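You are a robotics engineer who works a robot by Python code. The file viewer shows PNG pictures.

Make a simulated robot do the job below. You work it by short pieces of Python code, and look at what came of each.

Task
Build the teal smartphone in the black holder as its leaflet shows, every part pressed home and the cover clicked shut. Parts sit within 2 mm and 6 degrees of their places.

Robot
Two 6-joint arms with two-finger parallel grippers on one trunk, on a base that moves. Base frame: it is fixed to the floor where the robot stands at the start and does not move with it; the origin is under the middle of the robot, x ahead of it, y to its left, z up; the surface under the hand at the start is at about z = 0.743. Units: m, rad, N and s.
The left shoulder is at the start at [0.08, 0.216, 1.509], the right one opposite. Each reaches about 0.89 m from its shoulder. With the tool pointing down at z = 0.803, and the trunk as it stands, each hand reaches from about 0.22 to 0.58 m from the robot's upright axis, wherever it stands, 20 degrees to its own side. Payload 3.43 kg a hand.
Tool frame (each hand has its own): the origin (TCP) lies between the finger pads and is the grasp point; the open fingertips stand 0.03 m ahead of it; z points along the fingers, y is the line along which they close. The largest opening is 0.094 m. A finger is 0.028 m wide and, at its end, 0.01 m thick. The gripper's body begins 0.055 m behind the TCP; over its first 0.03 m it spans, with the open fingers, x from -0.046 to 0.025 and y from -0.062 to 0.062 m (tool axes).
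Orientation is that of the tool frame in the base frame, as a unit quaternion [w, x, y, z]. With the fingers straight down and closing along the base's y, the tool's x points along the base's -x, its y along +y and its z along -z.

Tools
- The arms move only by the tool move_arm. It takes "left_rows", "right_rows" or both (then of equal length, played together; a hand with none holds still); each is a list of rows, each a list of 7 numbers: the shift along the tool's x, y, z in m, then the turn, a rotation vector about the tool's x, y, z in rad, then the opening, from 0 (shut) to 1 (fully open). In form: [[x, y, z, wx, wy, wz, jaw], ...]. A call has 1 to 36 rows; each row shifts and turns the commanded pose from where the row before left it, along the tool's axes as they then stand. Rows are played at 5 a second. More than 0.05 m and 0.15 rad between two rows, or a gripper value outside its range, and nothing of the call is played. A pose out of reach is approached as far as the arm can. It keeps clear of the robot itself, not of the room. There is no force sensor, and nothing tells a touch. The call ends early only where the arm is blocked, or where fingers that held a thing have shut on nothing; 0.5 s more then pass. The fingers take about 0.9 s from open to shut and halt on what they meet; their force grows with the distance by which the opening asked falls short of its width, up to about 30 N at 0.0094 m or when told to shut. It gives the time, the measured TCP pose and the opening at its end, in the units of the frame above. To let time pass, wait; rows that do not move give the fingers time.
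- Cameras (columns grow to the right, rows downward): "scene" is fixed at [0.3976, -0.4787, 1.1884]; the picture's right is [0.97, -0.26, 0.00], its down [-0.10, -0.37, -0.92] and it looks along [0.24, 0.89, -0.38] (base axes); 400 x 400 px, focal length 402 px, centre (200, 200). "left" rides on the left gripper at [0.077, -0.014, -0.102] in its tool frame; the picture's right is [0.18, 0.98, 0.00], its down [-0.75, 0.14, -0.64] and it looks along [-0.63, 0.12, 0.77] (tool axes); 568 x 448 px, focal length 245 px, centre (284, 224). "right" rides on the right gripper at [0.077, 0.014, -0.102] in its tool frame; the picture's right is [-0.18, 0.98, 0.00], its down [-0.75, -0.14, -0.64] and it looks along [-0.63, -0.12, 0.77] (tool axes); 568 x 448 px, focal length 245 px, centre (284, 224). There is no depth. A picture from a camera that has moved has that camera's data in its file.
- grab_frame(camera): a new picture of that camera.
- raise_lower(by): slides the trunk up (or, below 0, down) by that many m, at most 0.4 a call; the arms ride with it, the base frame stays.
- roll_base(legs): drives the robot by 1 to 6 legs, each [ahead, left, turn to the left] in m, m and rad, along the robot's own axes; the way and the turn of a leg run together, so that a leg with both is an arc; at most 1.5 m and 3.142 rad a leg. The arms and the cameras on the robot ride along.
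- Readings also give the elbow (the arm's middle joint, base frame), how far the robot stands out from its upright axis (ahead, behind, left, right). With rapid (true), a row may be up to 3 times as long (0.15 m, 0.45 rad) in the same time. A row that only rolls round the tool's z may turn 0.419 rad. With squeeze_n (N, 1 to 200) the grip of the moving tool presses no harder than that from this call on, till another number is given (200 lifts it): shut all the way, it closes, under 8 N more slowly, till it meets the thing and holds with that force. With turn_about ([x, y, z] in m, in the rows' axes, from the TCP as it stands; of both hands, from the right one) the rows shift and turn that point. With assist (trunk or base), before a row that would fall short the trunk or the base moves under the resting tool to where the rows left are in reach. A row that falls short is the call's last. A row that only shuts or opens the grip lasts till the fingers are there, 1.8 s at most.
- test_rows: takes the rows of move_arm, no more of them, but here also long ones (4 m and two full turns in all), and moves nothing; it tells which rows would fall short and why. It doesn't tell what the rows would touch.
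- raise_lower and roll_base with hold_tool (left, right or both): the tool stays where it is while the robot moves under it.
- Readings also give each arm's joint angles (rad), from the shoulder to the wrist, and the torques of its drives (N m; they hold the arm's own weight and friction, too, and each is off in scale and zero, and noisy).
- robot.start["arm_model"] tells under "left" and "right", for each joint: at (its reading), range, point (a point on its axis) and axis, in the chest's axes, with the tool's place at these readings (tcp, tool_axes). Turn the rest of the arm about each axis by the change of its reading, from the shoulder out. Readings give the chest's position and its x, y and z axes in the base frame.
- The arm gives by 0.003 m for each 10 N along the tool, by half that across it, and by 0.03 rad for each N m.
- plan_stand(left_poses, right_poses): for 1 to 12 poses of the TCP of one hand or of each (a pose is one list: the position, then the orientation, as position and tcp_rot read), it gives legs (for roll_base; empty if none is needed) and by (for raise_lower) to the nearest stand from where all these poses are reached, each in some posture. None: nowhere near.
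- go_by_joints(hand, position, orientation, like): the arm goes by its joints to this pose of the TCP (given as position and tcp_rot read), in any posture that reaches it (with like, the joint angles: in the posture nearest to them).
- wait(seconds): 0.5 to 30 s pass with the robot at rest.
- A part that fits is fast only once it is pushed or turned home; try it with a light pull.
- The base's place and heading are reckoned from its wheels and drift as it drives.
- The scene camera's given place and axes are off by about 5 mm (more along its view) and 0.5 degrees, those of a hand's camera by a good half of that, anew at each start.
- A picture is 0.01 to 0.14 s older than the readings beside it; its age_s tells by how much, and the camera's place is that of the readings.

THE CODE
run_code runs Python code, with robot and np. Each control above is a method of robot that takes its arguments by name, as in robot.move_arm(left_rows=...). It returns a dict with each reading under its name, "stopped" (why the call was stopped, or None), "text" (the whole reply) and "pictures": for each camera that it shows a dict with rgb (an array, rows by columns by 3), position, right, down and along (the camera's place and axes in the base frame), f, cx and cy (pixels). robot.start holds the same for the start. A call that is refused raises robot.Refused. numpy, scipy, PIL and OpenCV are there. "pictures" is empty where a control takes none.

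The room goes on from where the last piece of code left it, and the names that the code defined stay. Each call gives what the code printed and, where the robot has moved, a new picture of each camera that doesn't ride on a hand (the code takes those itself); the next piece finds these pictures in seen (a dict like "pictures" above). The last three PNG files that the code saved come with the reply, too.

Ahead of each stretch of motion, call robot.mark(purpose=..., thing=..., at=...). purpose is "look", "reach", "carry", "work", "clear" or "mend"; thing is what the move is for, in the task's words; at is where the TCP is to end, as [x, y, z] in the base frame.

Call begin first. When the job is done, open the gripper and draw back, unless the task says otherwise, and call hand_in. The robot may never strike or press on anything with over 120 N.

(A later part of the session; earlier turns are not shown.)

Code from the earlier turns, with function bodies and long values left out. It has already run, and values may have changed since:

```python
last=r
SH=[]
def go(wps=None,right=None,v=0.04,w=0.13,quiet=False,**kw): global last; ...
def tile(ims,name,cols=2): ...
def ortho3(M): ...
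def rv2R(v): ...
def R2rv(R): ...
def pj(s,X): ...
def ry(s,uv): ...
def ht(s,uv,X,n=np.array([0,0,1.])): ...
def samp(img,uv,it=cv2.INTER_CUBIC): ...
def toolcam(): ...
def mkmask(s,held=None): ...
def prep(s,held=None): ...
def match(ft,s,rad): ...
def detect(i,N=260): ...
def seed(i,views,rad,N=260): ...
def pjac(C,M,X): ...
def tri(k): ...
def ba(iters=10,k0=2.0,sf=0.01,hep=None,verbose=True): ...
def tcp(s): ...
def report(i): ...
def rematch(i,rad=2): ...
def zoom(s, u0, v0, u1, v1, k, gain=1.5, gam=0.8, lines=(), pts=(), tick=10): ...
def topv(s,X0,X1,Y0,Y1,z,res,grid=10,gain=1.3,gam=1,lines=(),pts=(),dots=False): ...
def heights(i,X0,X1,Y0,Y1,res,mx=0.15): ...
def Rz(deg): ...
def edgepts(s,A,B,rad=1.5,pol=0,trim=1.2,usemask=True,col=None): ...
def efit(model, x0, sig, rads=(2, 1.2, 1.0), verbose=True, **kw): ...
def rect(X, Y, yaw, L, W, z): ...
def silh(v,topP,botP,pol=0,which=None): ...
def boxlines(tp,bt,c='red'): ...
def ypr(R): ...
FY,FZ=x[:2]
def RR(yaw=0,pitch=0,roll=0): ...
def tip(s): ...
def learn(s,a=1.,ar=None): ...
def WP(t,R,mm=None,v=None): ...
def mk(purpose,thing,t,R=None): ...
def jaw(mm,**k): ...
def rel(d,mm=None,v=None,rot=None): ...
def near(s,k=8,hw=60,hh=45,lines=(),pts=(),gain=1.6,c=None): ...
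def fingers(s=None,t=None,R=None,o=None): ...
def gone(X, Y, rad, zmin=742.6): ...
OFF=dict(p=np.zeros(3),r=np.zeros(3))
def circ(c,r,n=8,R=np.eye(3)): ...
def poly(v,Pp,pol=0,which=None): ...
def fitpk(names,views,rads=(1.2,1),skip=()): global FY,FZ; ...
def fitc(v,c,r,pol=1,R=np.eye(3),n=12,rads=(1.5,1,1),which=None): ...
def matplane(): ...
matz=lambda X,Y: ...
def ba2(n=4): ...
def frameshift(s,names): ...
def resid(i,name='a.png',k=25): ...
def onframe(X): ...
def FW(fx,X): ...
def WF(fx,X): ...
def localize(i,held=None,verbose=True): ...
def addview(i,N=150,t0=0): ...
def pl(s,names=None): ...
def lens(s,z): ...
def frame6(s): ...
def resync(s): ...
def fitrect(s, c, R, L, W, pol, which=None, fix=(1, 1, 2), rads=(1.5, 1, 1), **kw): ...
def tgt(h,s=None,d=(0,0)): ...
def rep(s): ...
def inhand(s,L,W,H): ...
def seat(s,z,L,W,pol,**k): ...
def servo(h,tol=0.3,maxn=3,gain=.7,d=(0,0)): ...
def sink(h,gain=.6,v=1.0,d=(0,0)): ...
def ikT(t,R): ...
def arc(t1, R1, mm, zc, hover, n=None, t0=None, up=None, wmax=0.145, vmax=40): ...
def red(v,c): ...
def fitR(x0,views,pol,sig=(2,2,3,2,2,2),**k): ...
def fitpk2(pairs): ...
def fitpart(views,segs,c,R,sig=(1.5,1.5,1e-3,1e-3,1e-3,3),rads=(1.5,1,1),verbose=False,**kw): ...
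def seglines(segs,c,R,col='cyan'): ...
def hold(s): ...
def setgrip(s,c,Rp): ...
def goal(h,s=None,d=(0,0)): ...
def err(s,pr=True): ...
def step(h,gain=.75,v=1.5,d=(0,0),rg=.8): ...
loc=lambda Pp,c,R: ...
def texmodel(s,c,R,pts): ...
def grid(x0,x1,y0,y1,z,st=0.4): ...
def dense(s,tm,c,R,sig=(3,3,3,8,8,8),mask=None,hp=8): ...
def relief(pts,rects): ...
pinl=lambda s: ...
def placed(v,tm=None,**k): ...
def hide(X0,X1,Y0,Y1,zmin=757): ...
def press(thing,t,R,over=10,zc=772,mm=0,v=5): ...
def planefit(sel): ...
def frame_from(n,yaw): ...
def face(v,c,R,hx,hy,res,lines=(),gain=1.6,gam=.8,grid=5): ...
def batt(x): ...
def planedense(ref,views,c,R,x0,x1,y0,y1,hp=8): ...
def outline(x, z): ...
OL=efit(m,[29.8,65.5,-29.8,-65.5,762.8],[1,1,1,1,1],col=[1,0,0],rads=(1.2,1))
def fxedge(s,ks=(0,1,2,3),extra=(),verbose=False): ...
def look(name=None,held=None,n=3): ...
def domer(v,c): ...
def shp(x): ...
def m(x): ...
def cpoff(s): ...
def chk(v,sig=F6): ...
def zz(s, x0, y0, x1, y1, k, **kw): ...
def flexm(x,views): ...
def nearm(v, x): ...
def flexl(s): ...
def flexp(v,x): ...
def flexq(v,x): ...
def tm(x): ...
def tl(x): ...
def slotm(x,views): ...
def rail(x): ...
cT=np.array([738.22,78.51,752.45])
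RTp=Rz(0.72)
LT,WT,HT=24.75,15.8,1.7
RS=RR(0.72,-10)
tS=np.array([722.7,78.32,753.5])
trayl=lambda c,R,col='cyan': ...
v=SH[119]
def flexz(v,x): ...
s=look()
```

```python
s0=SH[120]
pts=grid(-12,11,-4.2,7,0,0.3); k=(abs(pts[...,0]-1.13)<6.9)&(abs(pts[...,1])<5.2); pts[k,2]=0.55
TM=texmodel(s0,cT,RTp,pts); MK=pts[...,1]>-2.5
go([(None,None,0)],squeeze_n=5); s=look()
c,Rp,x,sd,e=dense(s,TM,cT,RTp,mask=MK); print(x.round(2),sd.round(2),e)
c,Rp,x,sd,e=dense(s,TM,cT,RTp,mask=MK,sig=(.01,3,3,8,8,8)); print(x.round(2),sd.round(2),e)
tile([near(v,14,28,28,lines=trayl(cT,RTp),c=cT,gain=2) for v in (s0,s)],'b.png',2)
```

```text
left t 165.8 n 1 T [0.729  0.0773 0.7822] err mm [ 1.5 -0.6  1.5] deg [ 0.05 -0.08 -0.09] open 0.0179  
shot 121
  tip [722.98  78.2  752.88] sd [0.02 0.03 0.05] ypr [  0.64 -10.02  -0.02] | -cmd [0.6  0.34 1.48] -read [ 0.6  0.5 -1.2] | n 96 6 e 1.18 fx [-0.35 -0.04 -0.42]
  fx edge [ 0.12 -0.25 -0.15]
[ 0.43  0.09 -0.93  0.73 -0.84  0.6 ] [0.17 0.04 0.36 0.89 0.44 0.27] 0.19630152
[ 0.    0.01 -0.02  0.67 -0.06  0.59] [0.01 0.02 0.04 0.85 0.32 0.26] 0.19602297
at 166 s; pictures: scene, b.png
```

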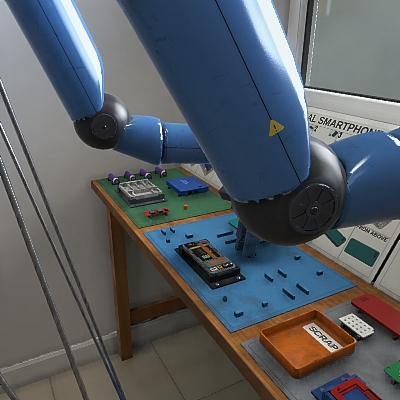

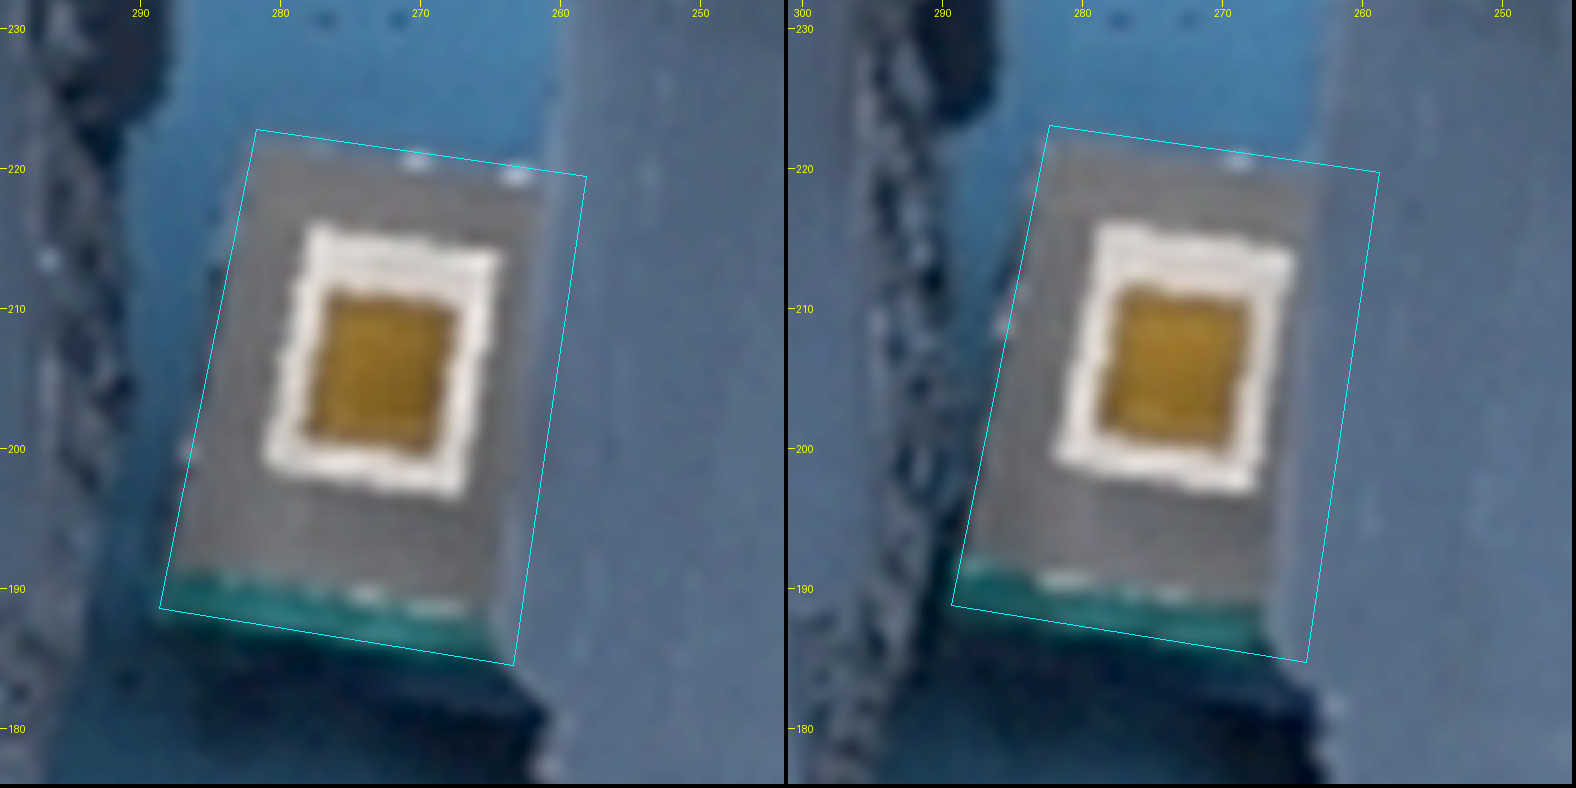

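```python
mk('mend','SIM tray',tS+[0,0,.5],RS)
go([(None,None,21/94),rel([0.3,-0.1,0.9])],quiet=True); s=look(); print(last['left_opening'])
c,Rp,x,sd,e=dense(s,TM,cT,RTp,mask=MK,sig=(3,3,.01,.01,.01,8)); print(x.round(2),sd.round(2),e)
```

```text
shot 122
  tip [722.74  78.6  753.85] sd [0.02 0.03 0.04] ypr [  0.66 -10.06  -0.  ] | -cmd [0.05 0.84 1.55] -read [ 1.1 -0.7  0.1] | n 102 6 e 1.32 fx [-0.37  0.01 -0.5 ]
  fx edge [ 0.11 -0.27 -0.13]
0.0207
[-0.  -0.  -0.   0.   0.   0.1] [0.01 0.01 0.01 0.01 0.01 0.17] 0.12779252
at 167 s; pictures: scene
```

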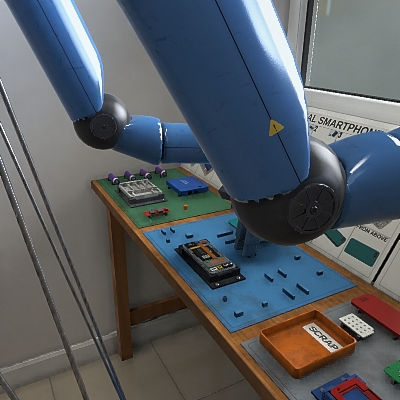

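```python
s0=SH[122]; mk('reach','SIM tray',tip(s0)[0],RS)
go([(None,None,0)],squeeze_n=5); s=look()
c,Rp,x,sd,e=dense(s,TM,cT,RTp,mask=MK); print(x.round(2),sd.round(2),e)
c,Rp,x,sd,e=dense(s,TM,cT,RTp,mask=MK,sig=(.01,3,3,8,8,8)); print(x.round(2),sd.round(2),e)
tile([near(v,14,28,28,lines=trayl(cT,RTp),c=cT,gain=2) for v in (s0,s)],'b.png',2)
```

```text
left t 167.9 n 1 T [0.7285 0.078  0.783 ] err mm [0.6 0.1 1.4] deg [ 0.06  0.04 -0.09] open 0.0158  
shot 123
  tip [722.44  78.87 753.7 ] sd [0.03 0.05 0.05] ypr [  0.65 -10.09   0.01] | -cmd [-0.24  1.1   1.4 ] -read [ 1.1 -0.7  0.1] | n 87 5 e 1.47 fx [-0.24 -0.08 -0.23]
  fx edge [ 0.12 -0.21 -0.13]
[ 0.49  1.04 -1.97 -4.07 -1.63 -0.06] [0.12 0.03 0.26 0.7  0.35 0.23] 0.15345202
[ 0.    0.94 -0.93 -3.97 -0.76 -0.01] [0.01 0.01 0.03 0.66 0.25 0.22] 0.15350462
at 168 s; pictures: scene, b.png
```

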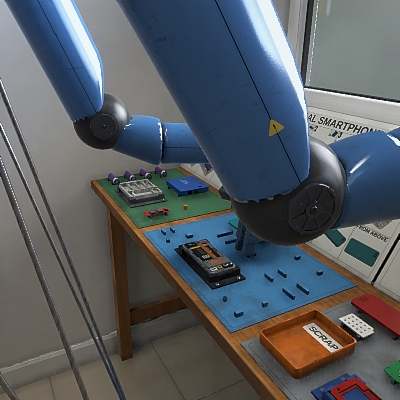

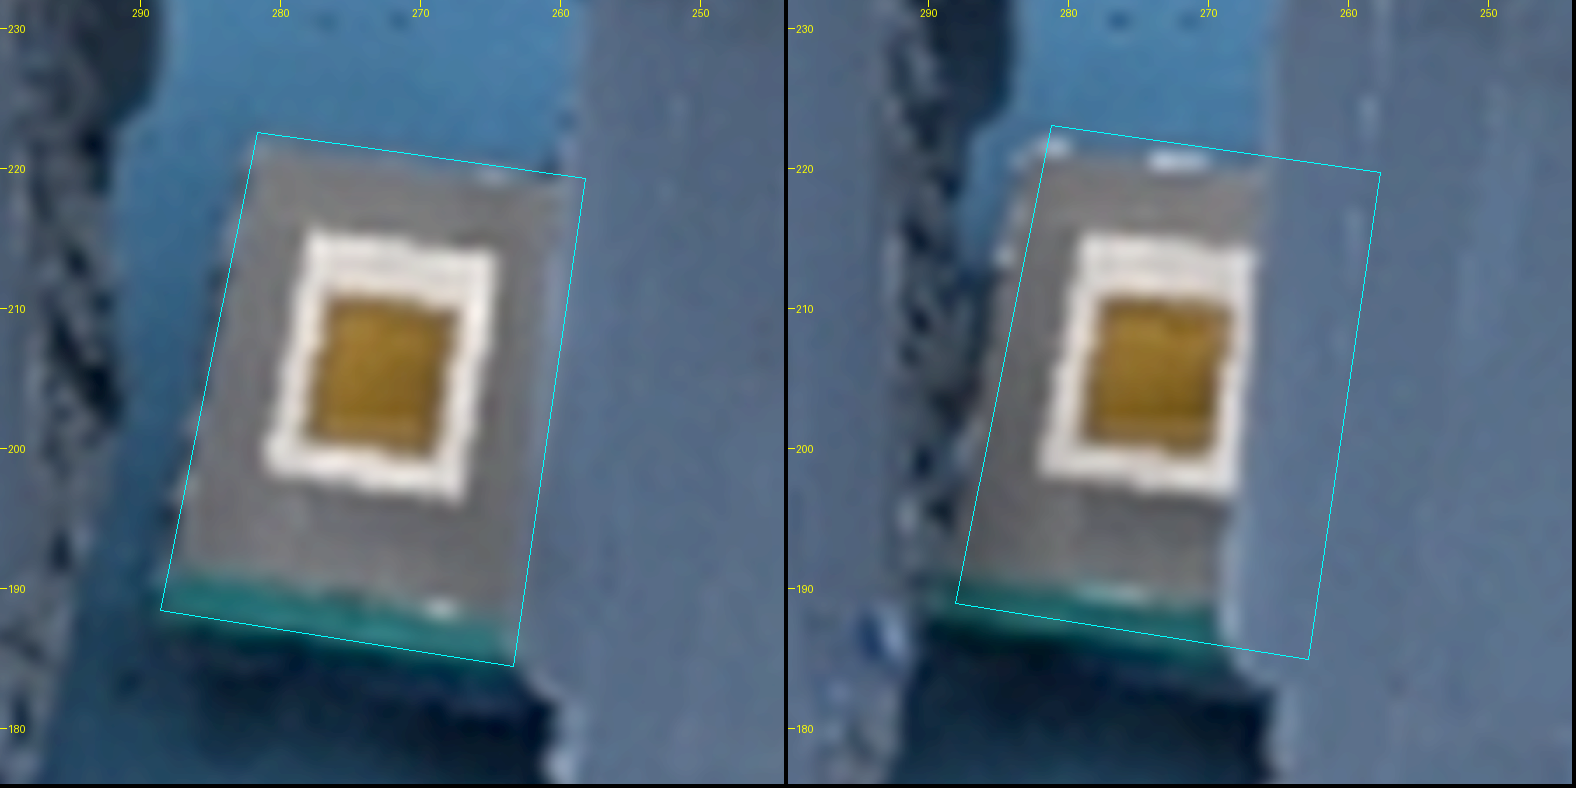

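```python
def traysegs(ymin=-3):
    A=lambda *a: np.array(a,float)
    return [('wf',A(1.13+6.28,ymin,.55),A(1.13+6.28,4.55,.55),-1),('wl',A(7.41,4.55,.55),A(-5.15,4.55,.55),-1),('wn',A(-5.15,4.55,.55),A(-5.15,ymin-1,.55),-1),
            ('gf',A(.49+3.87,-3.07,.6),A(4.36,3.07,.6),1),('gl',A(4.36,3.07,.6),A(-3.38,3.07,.6),1),('gn',A(-3.38,3.07,.6),A(-3.38,-3.07,.6),1),('gr',A(-3.38,-3.07,.6),A(4.36,-3.07,.6),1)]
TS=traysegs()
for i in (119,120,121,122,123):
    c0=cT+([-.65,.8,.45] if i==123 else 0)
    c,Rp,x=fitpart(SH[i],TS,c0,RTp,sig=(2,2,.001,10,10,5),trim=0.8); print(i,x.round(2))
# teal boundary slope
for i in (119,120,121,122,123):
    c0=cT+([-.65,.8,.45] if i==123 else 0); v=SH[i]
    m=lambda x:[(v,c0+RTp@[-10.4+x[0],7,7*np.radians(x[1])],c0+RTp@[-10.4+x[0],-4.5,-4.5*np.radians(x[1])],-1)]
    m2=lambda x:[(v,c0+RTp@[-12.37+x[0],7,7*np.radians(x[1])],c0+RTp@[-12.37+x[0],-4.5,-4.5*np.radians(x[1])],-1)]
    m3=lambda x:[(v,c0+RTp@[12.2+x[0],-3,-3*np.radians(x[1])],c0+RTp@[12.2+x[0],7.5,7.5*np.radians(x[1])],-1)]
    print(i,efit(m,[0,0],[2,20],col=[1,-.7,0],usemask=False,verbose=False,rads=(1.5,1,1)).round(2),efit(m2,[0,0],[2,20],col=[0,1,0],usemask=False,verbose=False,rads=(1.5,1,1)).round(2),efit(m3,[0,0],[2,20],col=[1,0,-1],usemask=False,verbose=False,rads=(1.5,1,1)).round(2))
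for j in (119,120,121,122):
    tmj=texmodel(SH[j],cT,RTp,pts); print(j,dense(SH[123],tmj,cT+[-.65,.8,.45],RTp,mask=MK,sig=(3,3,.01,20,8,8))[2].round(2))
```

```text
119 [-0.    0.02 -0.   -0.66 -0.11 -0.24]
120 [-0.06  0.03  0.   -0.85  0.25 -0.26]
121 [-0.05  0.03 -0.    0.32 -0.08 -0.12]
122 [-0.08  0.02 -0.   -0.71  0.48 -0.19]
123 [-0.07  0.03 -0.   -5.57  0.25  0.11]
119 [-0.03 -4.7 ] [-0.15  0.83] [-0.07 -0.64]
120 [-0.11  5.28] [-0.15 -1.56] [-0.16 -0.21]
121 [-0.18 -0.8 ] [-0.19 -1.37] [-0.19 -1.  ]
122 [-0.04  2.81] [-0.18 -1.24] [-0.21 -0.39]
123 [-0.08 -3.07] [-0.18 -3.18] [-0.22 -4.23]
119 [-0.01  0.01 -0.   -2.27  0.98  0.43]
120 [-0.01 -0.   -0.   -3.94  0.43  0.02]
121 [ 0.   -0.03 -0.   -4.28  0.57  0.02]
122 [-0.01 -0.01 -0.   -3.56  0.06  0.06]
at 168 s; pictures: none, as the robot has not moved
```

```python
tile([topv(i,590,622,10,70,763.0,0.09,grid=5,gain=3,gam=.7) for i in (4,10,26,87,92,56)],'a.png',3)
s=SH[123]; t,R=tip(s); o=15.8
L=[(np.array([[14,sg*(o/2+d),0.65],[14,sg*(o/2+d),-12]])@R.T+t,c) for sg in(1,-1) for d,c in((0,'orange'),(10,'red'),(12,'lime'))]+[(np.array([[14,-22,z],[14,22,z]])@R.T+t,'cyan') for z in (0.65,-2.35,-5.35)]
near(s,12,48,32,lines=L,c=t+R@[14,0,-5],gain=2).save('b.png')
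```

```text
at 168 s; pictures: b.png
```

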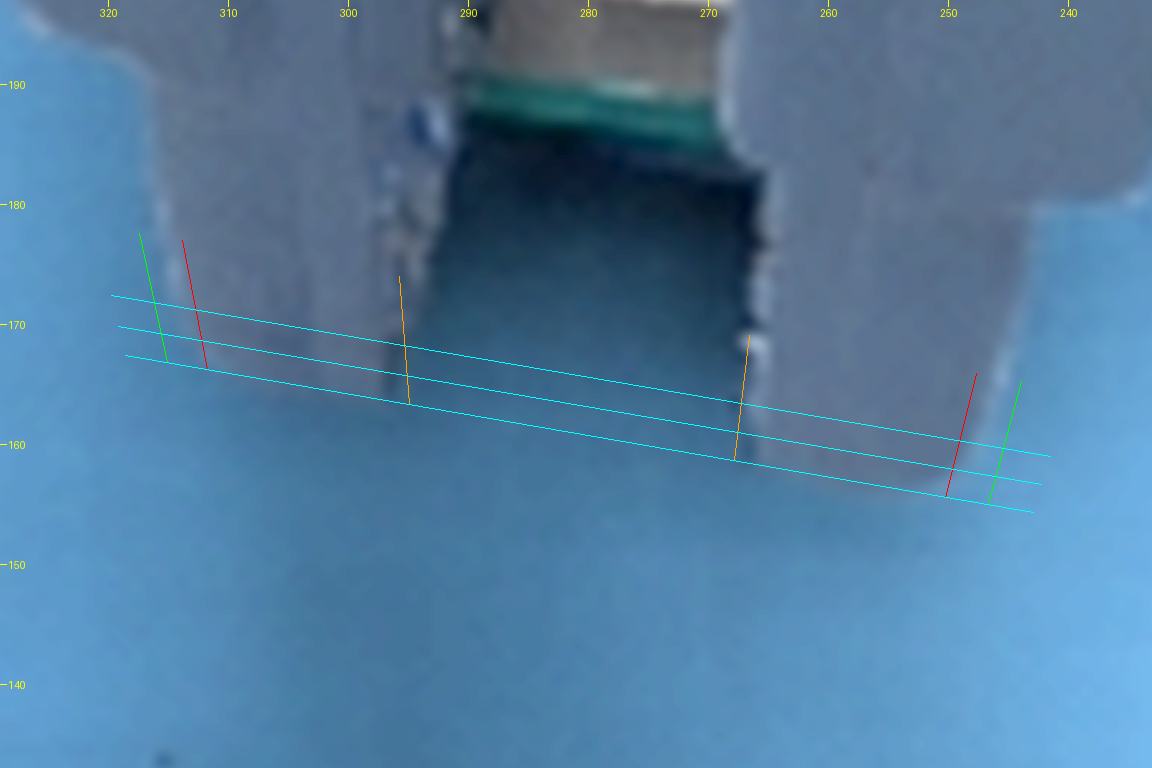

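```python
tile([topv(i,590,622,10,70,763.0,0.1,grid=5,gain=3,gam=.7) for i in (4,10,26,87,92,56)],'c.png',3)
```

```text
at 168 s; pictures: c.png
```

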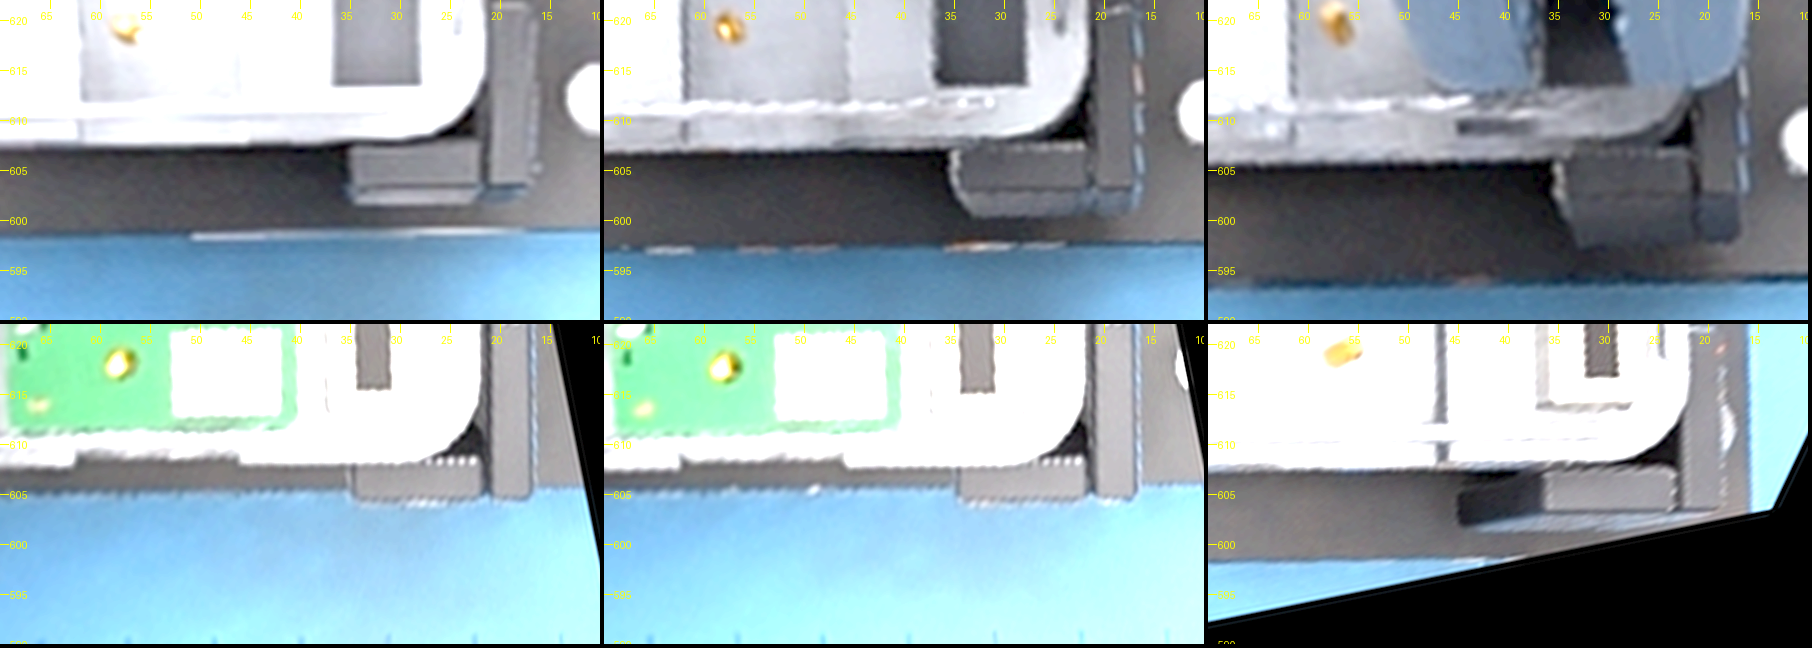

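```python
s=SH[123]; t,R=tip(s)
cH=cT+[-.68,.82,.5]; RH=RTp@rv2R(np.radians([-4,0.3,0.05]))
GPtrue=dict(c=R.T@(cH-t),R=R.T@RH); TM=texmodel(s,cH,RH,pts)
setgrip(s,cH+RH@[LT/2-0.1,0,0],RH@rv2R(np.radians([0,-2,0])))
PLACE=np.array([608.6,53.94,762.6]); HB=[-30,0,-10,10,20,36]; gone(738,78.5,16,751.2)
FXFIX=np.array([-0.1,-0.1,0.0]); s['fx']=FXFIX.copy()
t,R=goal(0); print(t,ypr(R),ikT(t,R))
mk('carry','SIM tray',t+[12,0,0],R)
OFF['r']=np.zeros(3); OFF['p']=np.array([-0.2,0.2,1.8])
go([rel([0,0,3],None,3)],quiet=True) if False else None
w=arc(t+[-0.5,0,0],R,None,788,4.5)
go([rel([0,0,3],None,3)]+w,w=0.149)
s=look('a.png',held=HB); learn(s); err(s); chk(s,sig=(3,3,.01,8,8,8))
def slotl(s):
    f=lambda a,b,z: FW(s['fx'],np.array([620,54.08,z])+Rz(FY)@[a-620,b,0])
    t,R=tip(s)
    return [(np.array([f(609.5,8.3,FZ),f(608,8.3,FZ),f(608,8.3,760.9),f(608,-8.3,760.9),f(608,-8.3,FZ),f(609.5,-8.3,FZ)]),'red')]+trayl(t+R@GPtrue['c'],R@GPtrue['R'])
tile([near(s,12,36,32,lines=L,c=np.array([602,54,762.]),gain=1.8) for L in ((),slotl(s))],'b.png',2)
```

```text
grip [-27.1    0.32  -4.  ] [  0.26 -11.78  -4.06]
[581.16144115  53.192018   764.20409785] [  1.28852165 -11.77292627   4.08882202] (array([-0.45, -0.08,  0.  ,  1.67,  0.03, -1.81,  0.46]), np.float64(0.0), np.float64(0.2))
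left t 170.4 n 11 T [0.587  0.0528 0.7989] err mm [0.  1.8 2.9] deg [ 0.04 -0.01  0.06] open 0.0157  
shot 124
  tip [579.74  53.73 768.65] sd [0.02 0.04 0.06] ypr [  1.33 -11.91   4.15] | -cmd [-1.12  0.74  1.75] -read [0.  0.3 0.6] | n 88 6 e 0.89 fx [-0.13  0.03 -0.18]
  fx edge [-0.22 -0.01 -0.29]
  part - place [-1.43  0.55  4.38] rot [0.05 0.14 0.03]
  slip [ 0.38  0.06 -0.    6.21 12.67  1.72] 0.82
at 170 s; pictures: scene, a.png, b.png
```

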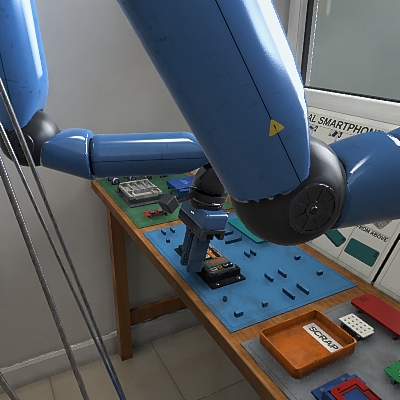

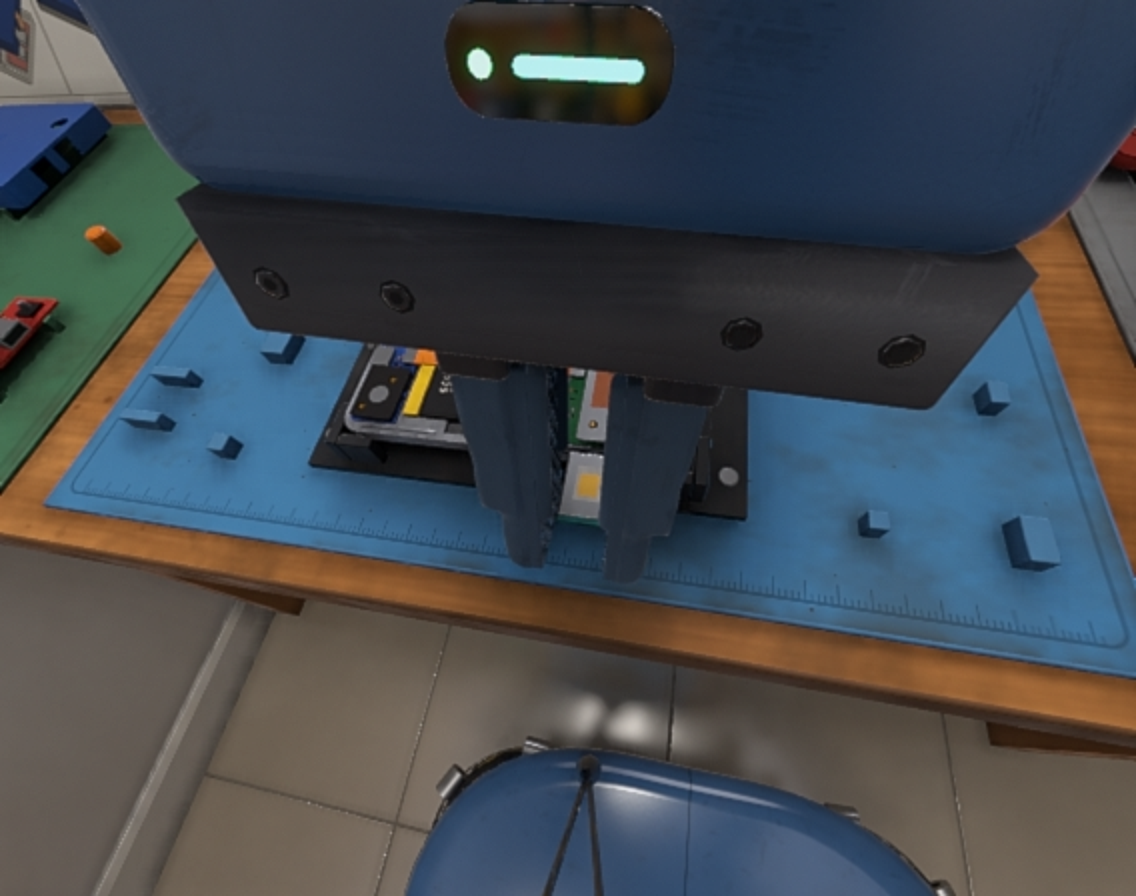

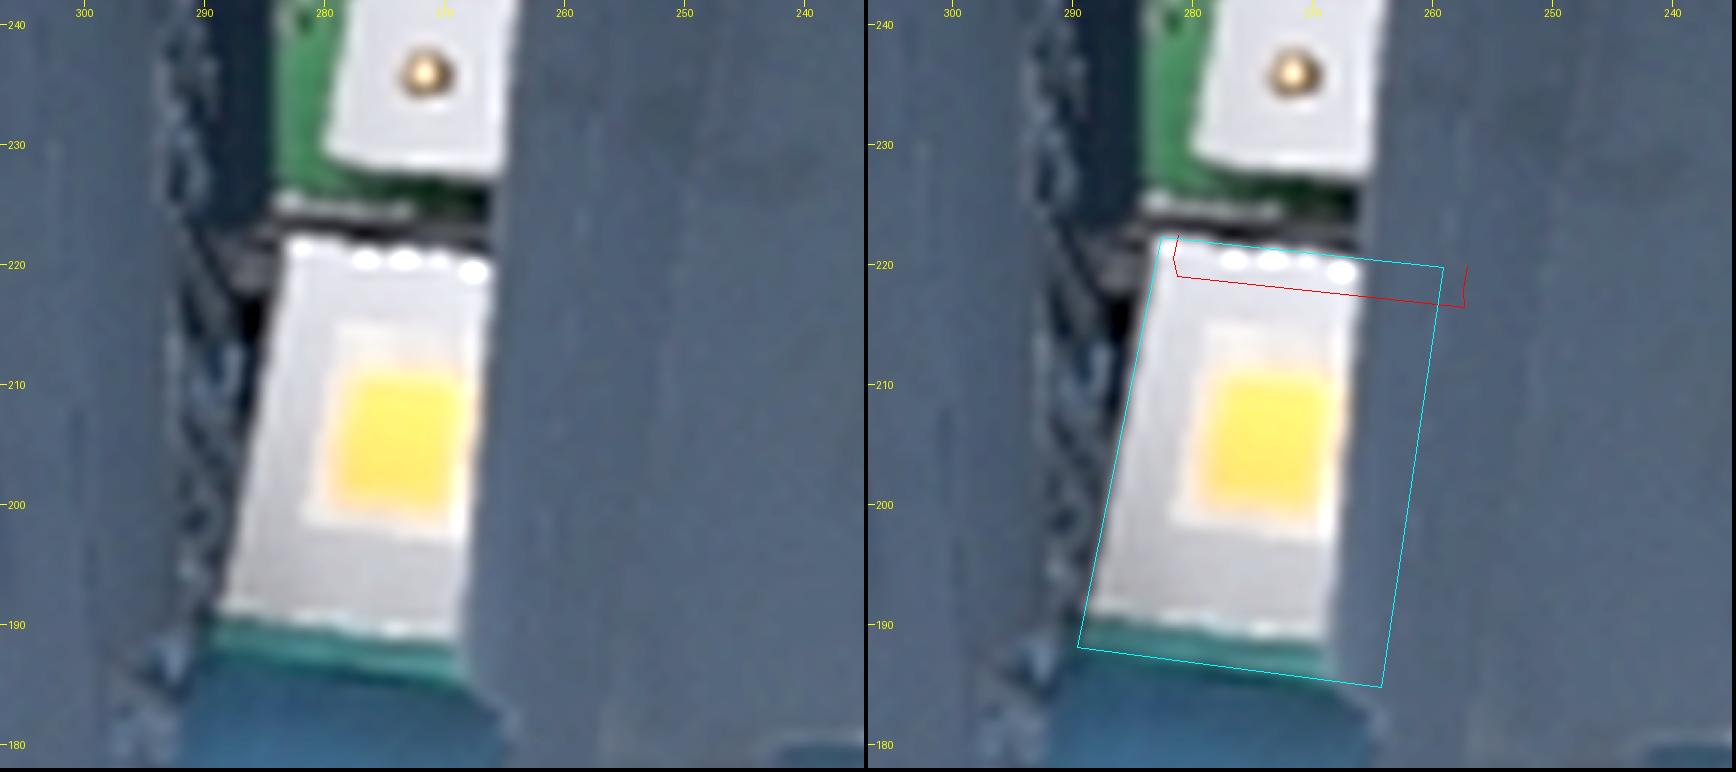

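```python
FXFIX=np.array([-0.18,0.0,-0.22]); s=SH[124]; s['fx']=FXFIX.copy()
def riml(s): return [(FW(s['fx'],[[610.1+ (87-Y)*0.0124+dx,Y,z] for Y in (40,86)]),c) for dx,z,c in((-.5,764.6,'lime'),(.5,764.6,'lime'))]
def pin2(s): return [(circ(FW(s['fx'],[618.85,56.95,z]),r,16),c) for z,r,c in((766.55,1.3,'red'),(767.6,.5,'blue'))]
tile([near(s,20,16,16,lines=pin2(s)+riml(s),c=np.array([614,58,765.]),gain=1.8),
      topv(s,600,632,85,157,763.1,0.08,gain=2.2,gam=.8,lines=[(FW(s['fx'],l),'red') for l in outline(OL[:4],OL[4])]+pinl(s))],'a.png',2)
# rim position from older views
for i in (4,10,26,46,56,87,92,110,118):
    v=SH[i]; fx=v.get('fxe',v.get('fx')); xs=np.arange(604,614,0.25); ys=np.arange(72,85,.5)
    P=np.array([[FW(fx,[x+(87-y)*.0124,y,763.1]) for x in xs] for y in ys]); a=samp(v['rgb'].astype(np.float32),pj(v,P)).mean((0,2))
    print(i,round((610-v['C'][0])/(v['C'][2]-763),2),' '.join(f'{q:3.0f}' for q in a))
print('     ',' '.join(f'{q%10:3.1f}' for q in xs))
```

```text
4 0.14  26  25  24  24  23  23  22  21  19  18  17  24  34  49  62  77  92 102 104 102 102 101  90  78  85 105 129 145 147 132 115 112 117 117 117 116 116 115 116 116
10 0.24  16  15  15  14  13  13  11   9   9  15  28  45  55  56  58  68  79  85  85  85  85  84  78  73  75  86  99 108 109 106 102 102 103 103 103 103 103 103 104 104
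26 0.44   8   6   4   5   9  19  34  49  59  63  61  58  57  57  62  70  78  84  86  86  86  83  77  70  69  76  89 104 118 125 124 117 110 108 109 111 112 112 111 110
46 0.52   3   3   7  15  27  41  52  58  59  57  55  54  53  55  59  67  74  79  80  81  80  77  72  67  65  70  81  95 106 112 111 105 100  98  99 101 103 104 104 103
56 0.18  34  33  32  32  31  30  28  28  27  24  23  29  44  59  69  92 116 121 118 118 119 117 101  88 104 134 150 159 157 142 135 136 138 139 139 139 140 141 142 143
87 -0.27  43  46  45  39  29  21  16  15  15  15  14  14  16  22  34  48  58  62  62  62  63  65  66  66  63  56  47  43  44  48  50  50  50  50  52  55  60  62  57  47
92 -0.29  45  45  45  45  41  33  25  20  18  16  15  15  20  30  48  68  81  86  84  82  80  82  87  90  91  87  82  79  78  79  79  80  80  80  80  80  81  81  81  81
110 -0.1  17  17  17  17  16  16  16  16  15  15  14  12  12  20  34  57  76  85  83  81  79  76  71  70  75  82  87  87  83  78  76  76  77  76  75  74  74  74  74  74
118 -0.15  27  27  27  28  29  29  29  29  29  28  26  26  28  32  45  64  82  92  91  87  83  80  80  87  94  93  86  80  81  86  88  89  89  89  88  88  87  86  86  87
      4.0 4.2 4.5 4.8 5.0 5.2 5.5 5.8 6.0 6.2 6.5 6.8 7.0 7.2 7.5 7.8 8.0 8.2 8.5 8.8 9.0 9.2 9.5 9.8 0.0 0.2 0.5 0.8 1.0 1.2 1.5 1.8 2.0 2.2 2.5 2.8 3.0 3.2 3.5 3.8
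at 170 s; pictures: a.png
```

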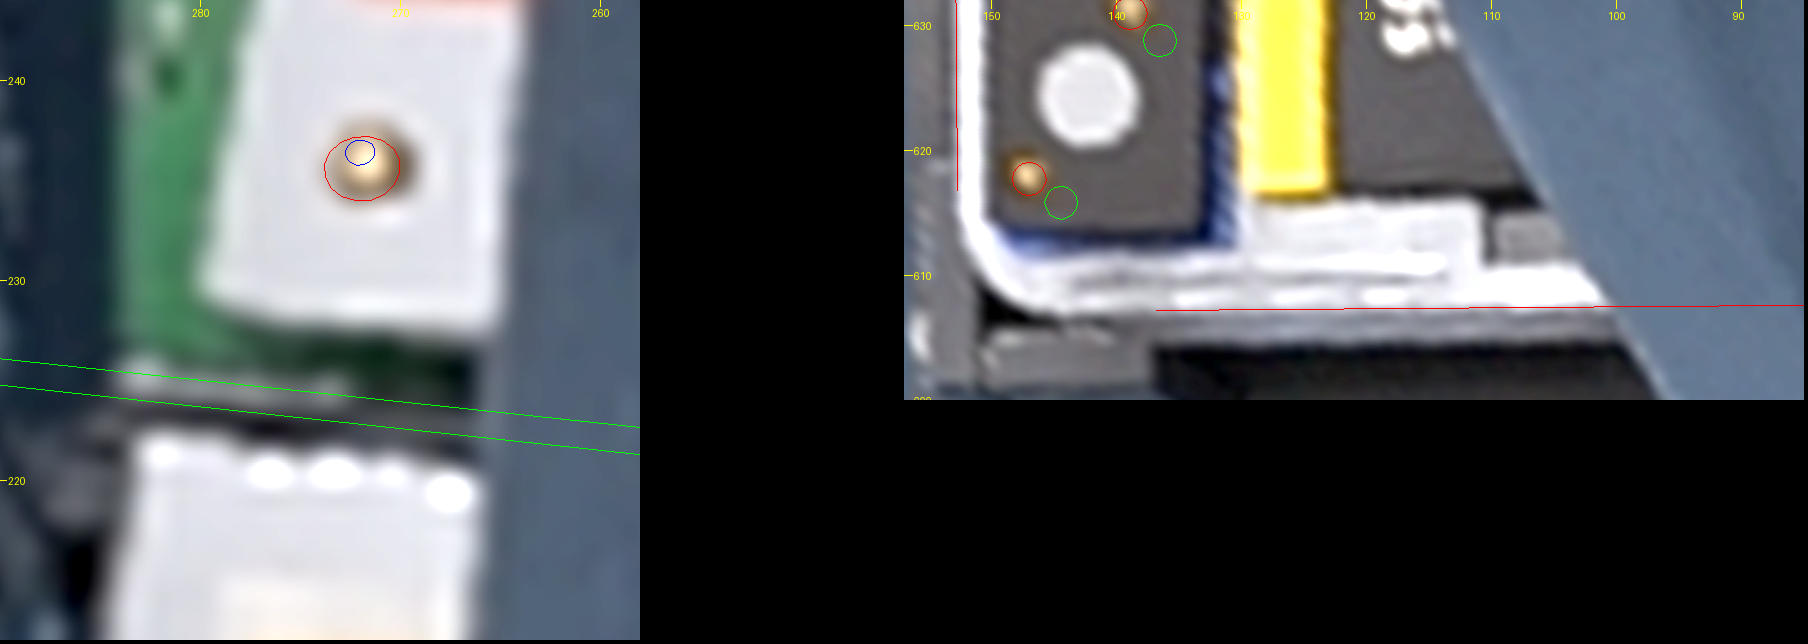

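```python
PLACE=np.array([608.95,53.9,762.6]); err(s)
s=step(2.3,gain=0.75,v=2)
def vw(s): tile([near(s,14,30,30,lines=L,c=np.array([605,54,762.]),gain=1.8) for L in ((),slotl(s)+pin2(s))],'b.png',2)
vw(s)
```

```text
part - place [-1.57  0.38  4.38] rot [0.05 0.14 0.25]
shot 125
  tip [581.63  52.69 766.37] sd [0.02 0.04 0.05] ypr [  1.32 -11.89   4.13] | -cmd [-0.41 -0.02  1.55] -read [-0.4  0.7  0.2] | n 88 6 e 0.98 fx [-0.23 -0.1  -0.24]
  fx edge [-0.14  0.07 -0.19]
  part - place [ 0.33 -0.66  2.11] rot [0.04 0.11 0.25]
  open 0.0157 None [-0.05, 6.31, -0.81, 5.79, 0.31, -0.55, -0.09]
at 171 s; pictures: scene, b.png
```

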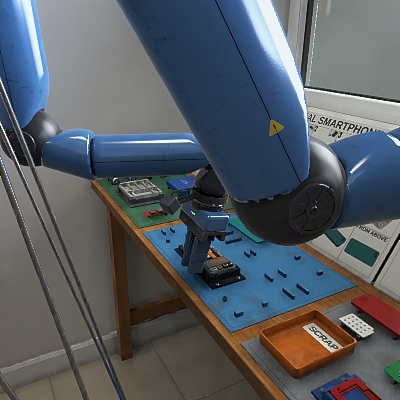

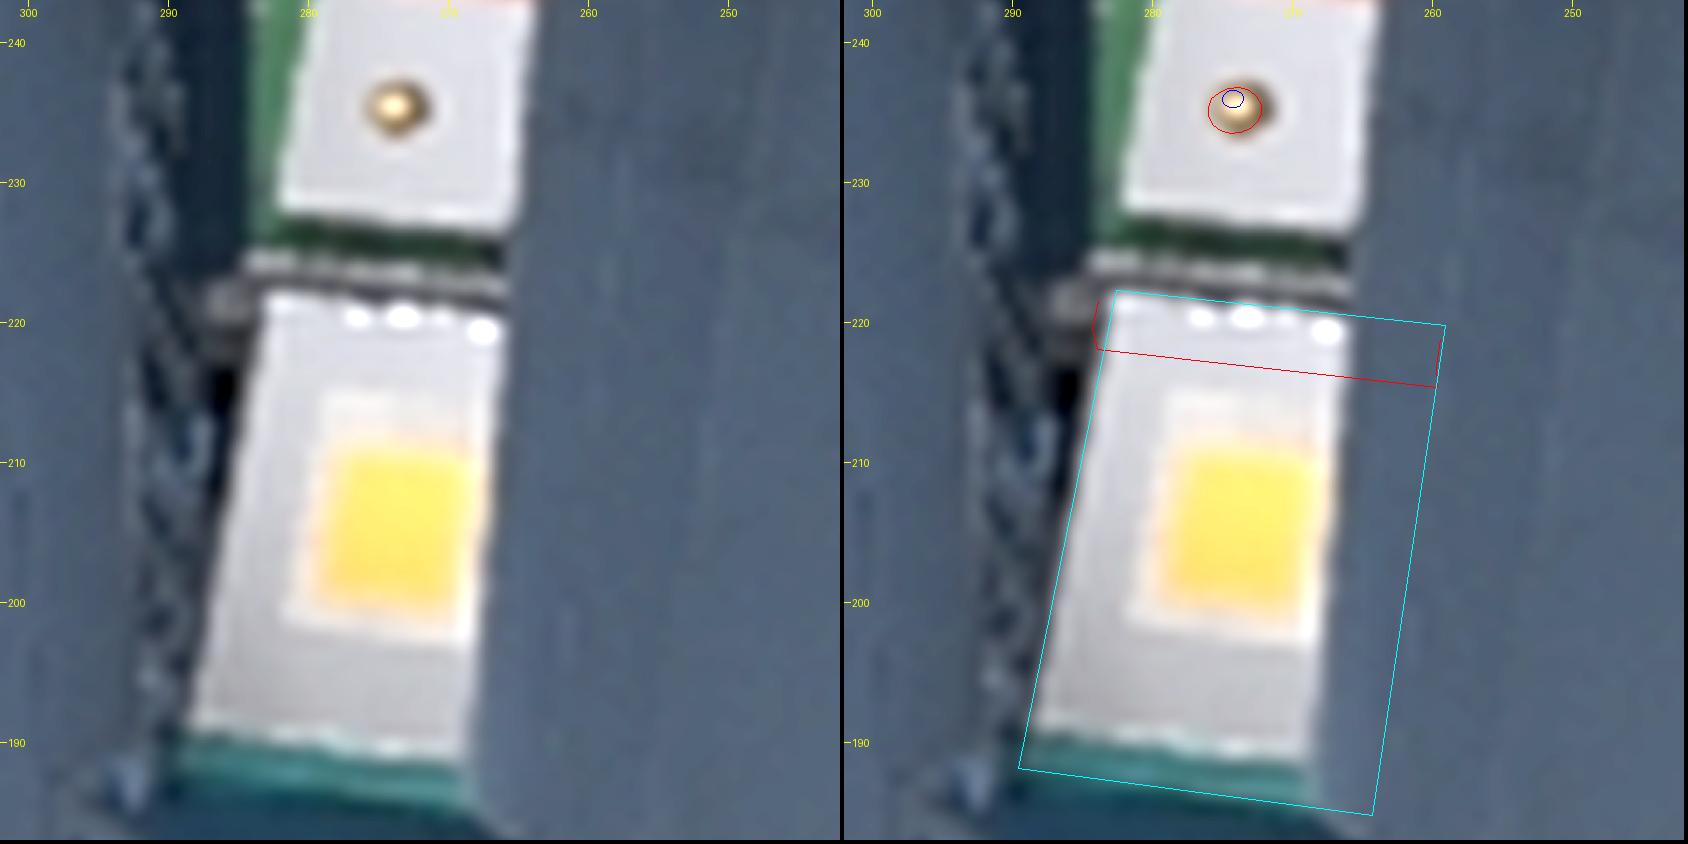

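```python
go([rel([0,0.25,0])],quiet=True); s=look(held=HB); err(s); vw(s)
```

```text
shot 126
  tip [581.72  52.66 766.57] sd [0.02 0.04 0.05] ypr [  1.32 -11.87   4.11] | -cmd [-0.32 -0.3   1.75] -read [-0.3  0.7  0.3] | n 94 6 e 1.01 fx [-0.23  0.   -0.39]
  fx edge [-0.08  0.07 -0.07]
  part - place [ 0.41 -0.69  2.32] rot [0.02 0.09 0.25]
at 171 s; pictures: scene, b.png
```

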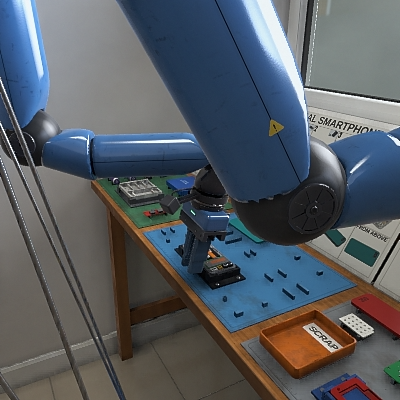

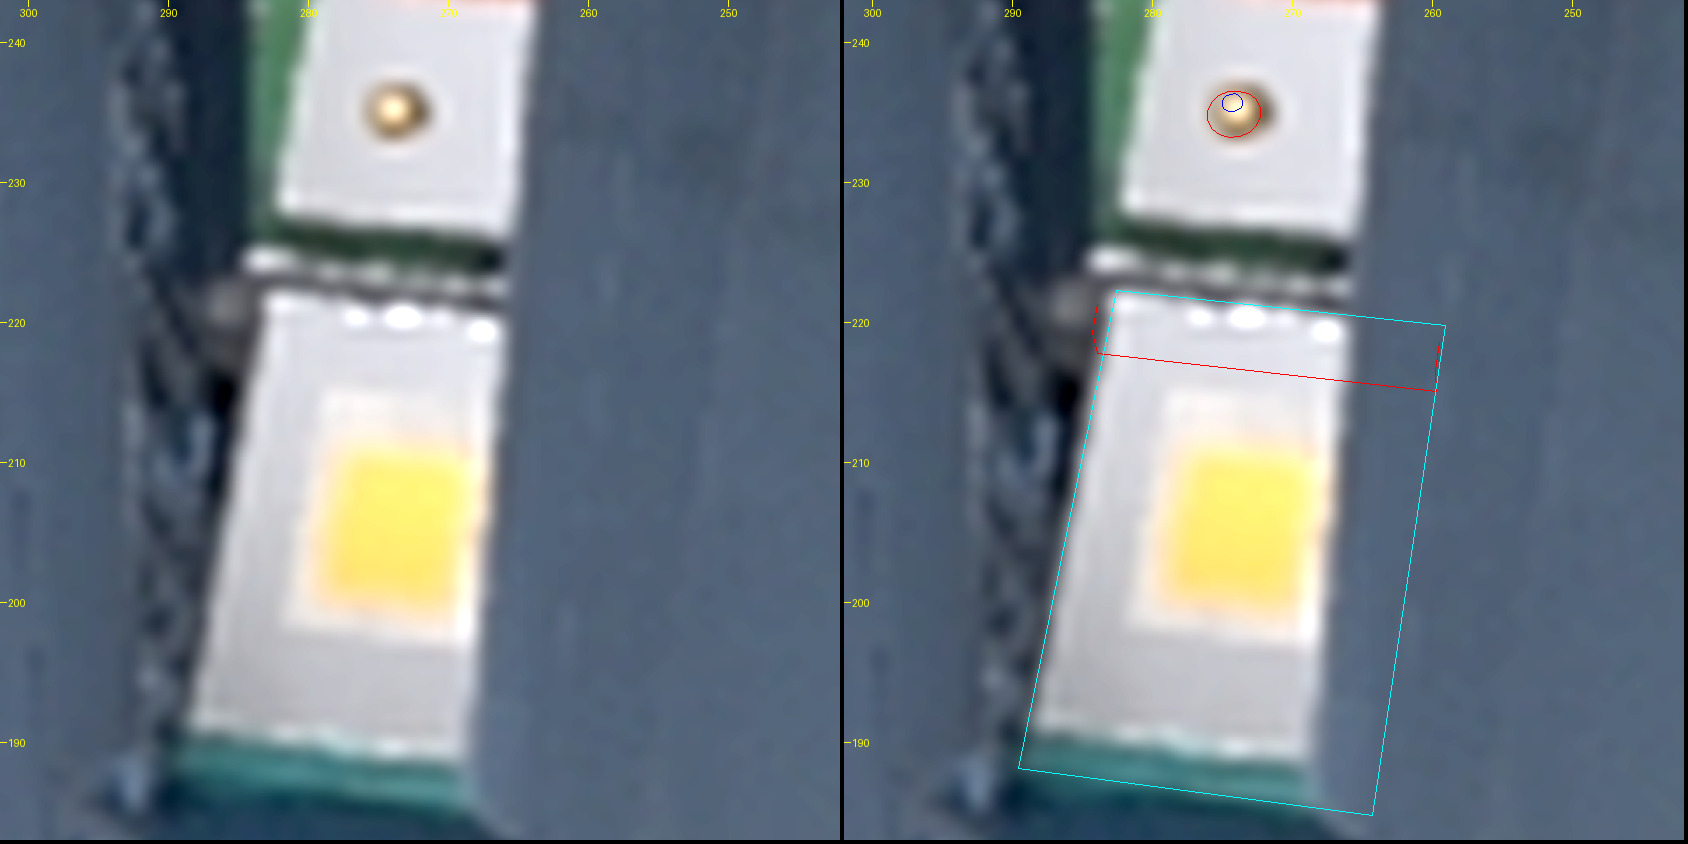

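```python
go([rel([-0.1,0.3,0])],quiet=True); s=look(held=HB); e,_=err(s); vw(s)
```

```text
shot 127
  tip [581.02  53.02 766.34] sd [0.02 0.04 0.05] ypr [  1.32 -11.83   4.12] | -cmd [-0.92 -0.24  1.52] -read [ 0.2 -0.6 -0.8] | n 84 6 e 0.78 fx [-0.17 -0.05 -0.35]
  fx edge [-0.12  0.09 -0.15]
  part - place [-0.28 -0.33  2.11] rot [0.02 0.06 0.24]
at 172 s; pictures: scene, b.png
```

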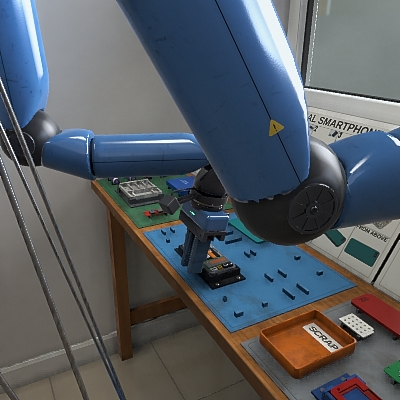

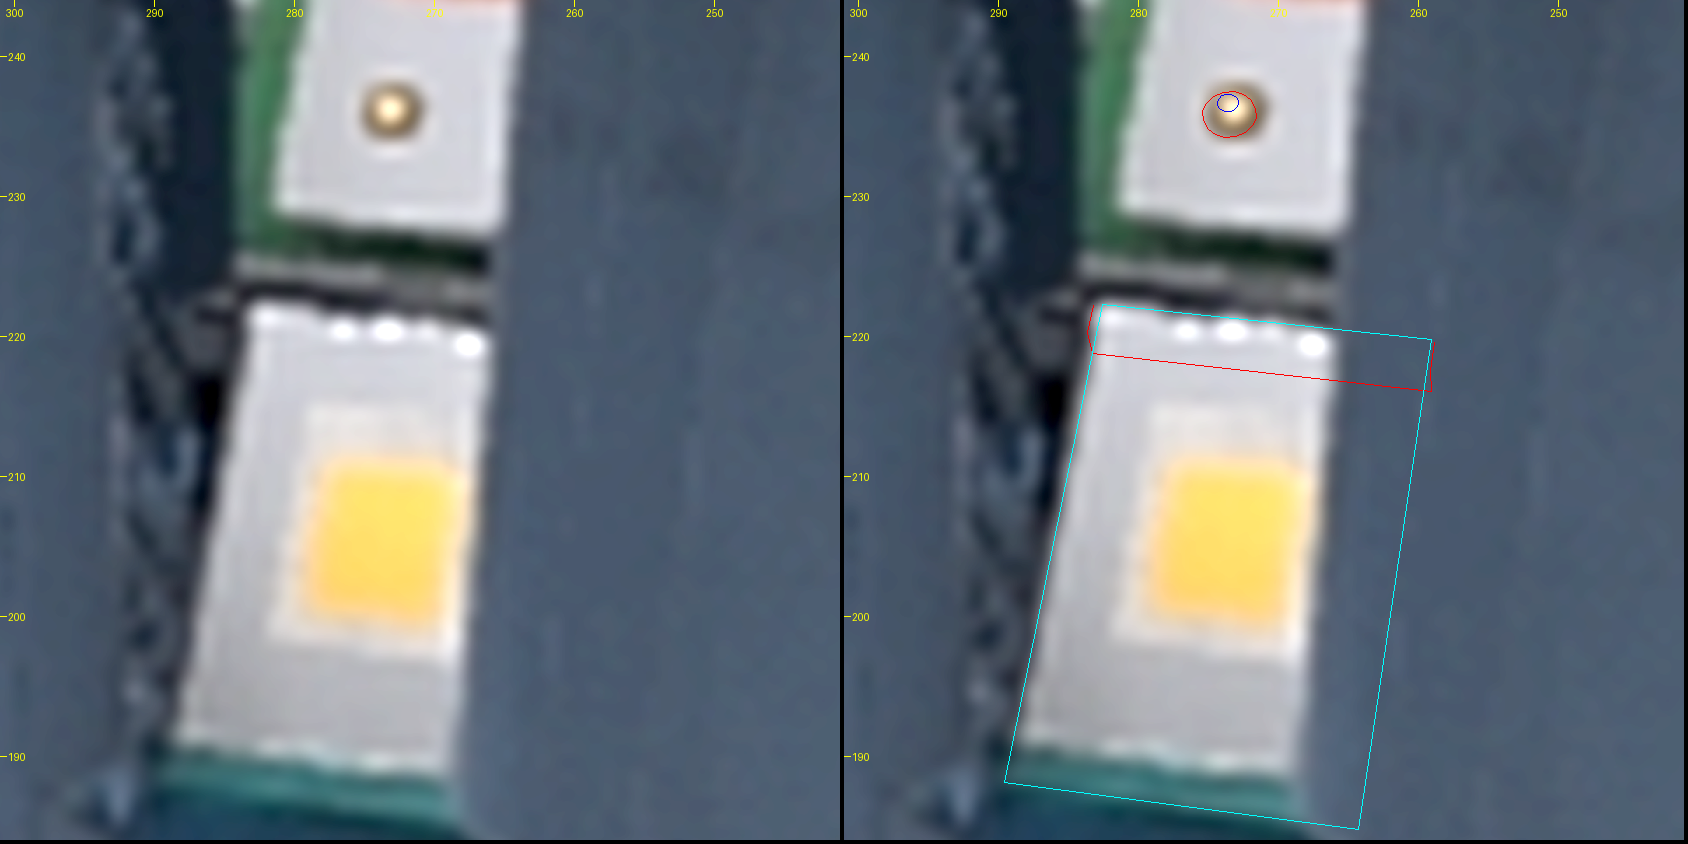

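```python
t,R=tip(s); pts=grid(-12,13,-4.2,7,0,0.3); MK=pts[...,1]>-1.5; TM=texmodel(s,t+R@GPtrue['c'],R@GPtrue['R'],pts)
go([rel([0,0,-2.1],None,1.1)],quiet=True); s=look(held=HB); e,_=err(s); chk(s,sig=(.01,3,3,8,8,8)); vw(s)
```

```text
shot 128
  tip [581.1  53.1 764.9] sd [0.02 0.04 0.05] ypr [  1.32 -11.88   4.11] | -cmd [-0.84 -0.16  2.17] -read [-0.2  0.8 -1. ] | n 90 6 e 0.82 fx [-0.17  0.   -0.31]
  fx edge [-0.13 -0.01 -0.16]
  part - place [-0.21 -0.25  0.64] rot [0.02 0.1  0.25]
  slip [-0.    0.02 -0.02 -0.02 -0.1   0.02] 0.1
at 173 s; pictures: scene, b.png
```

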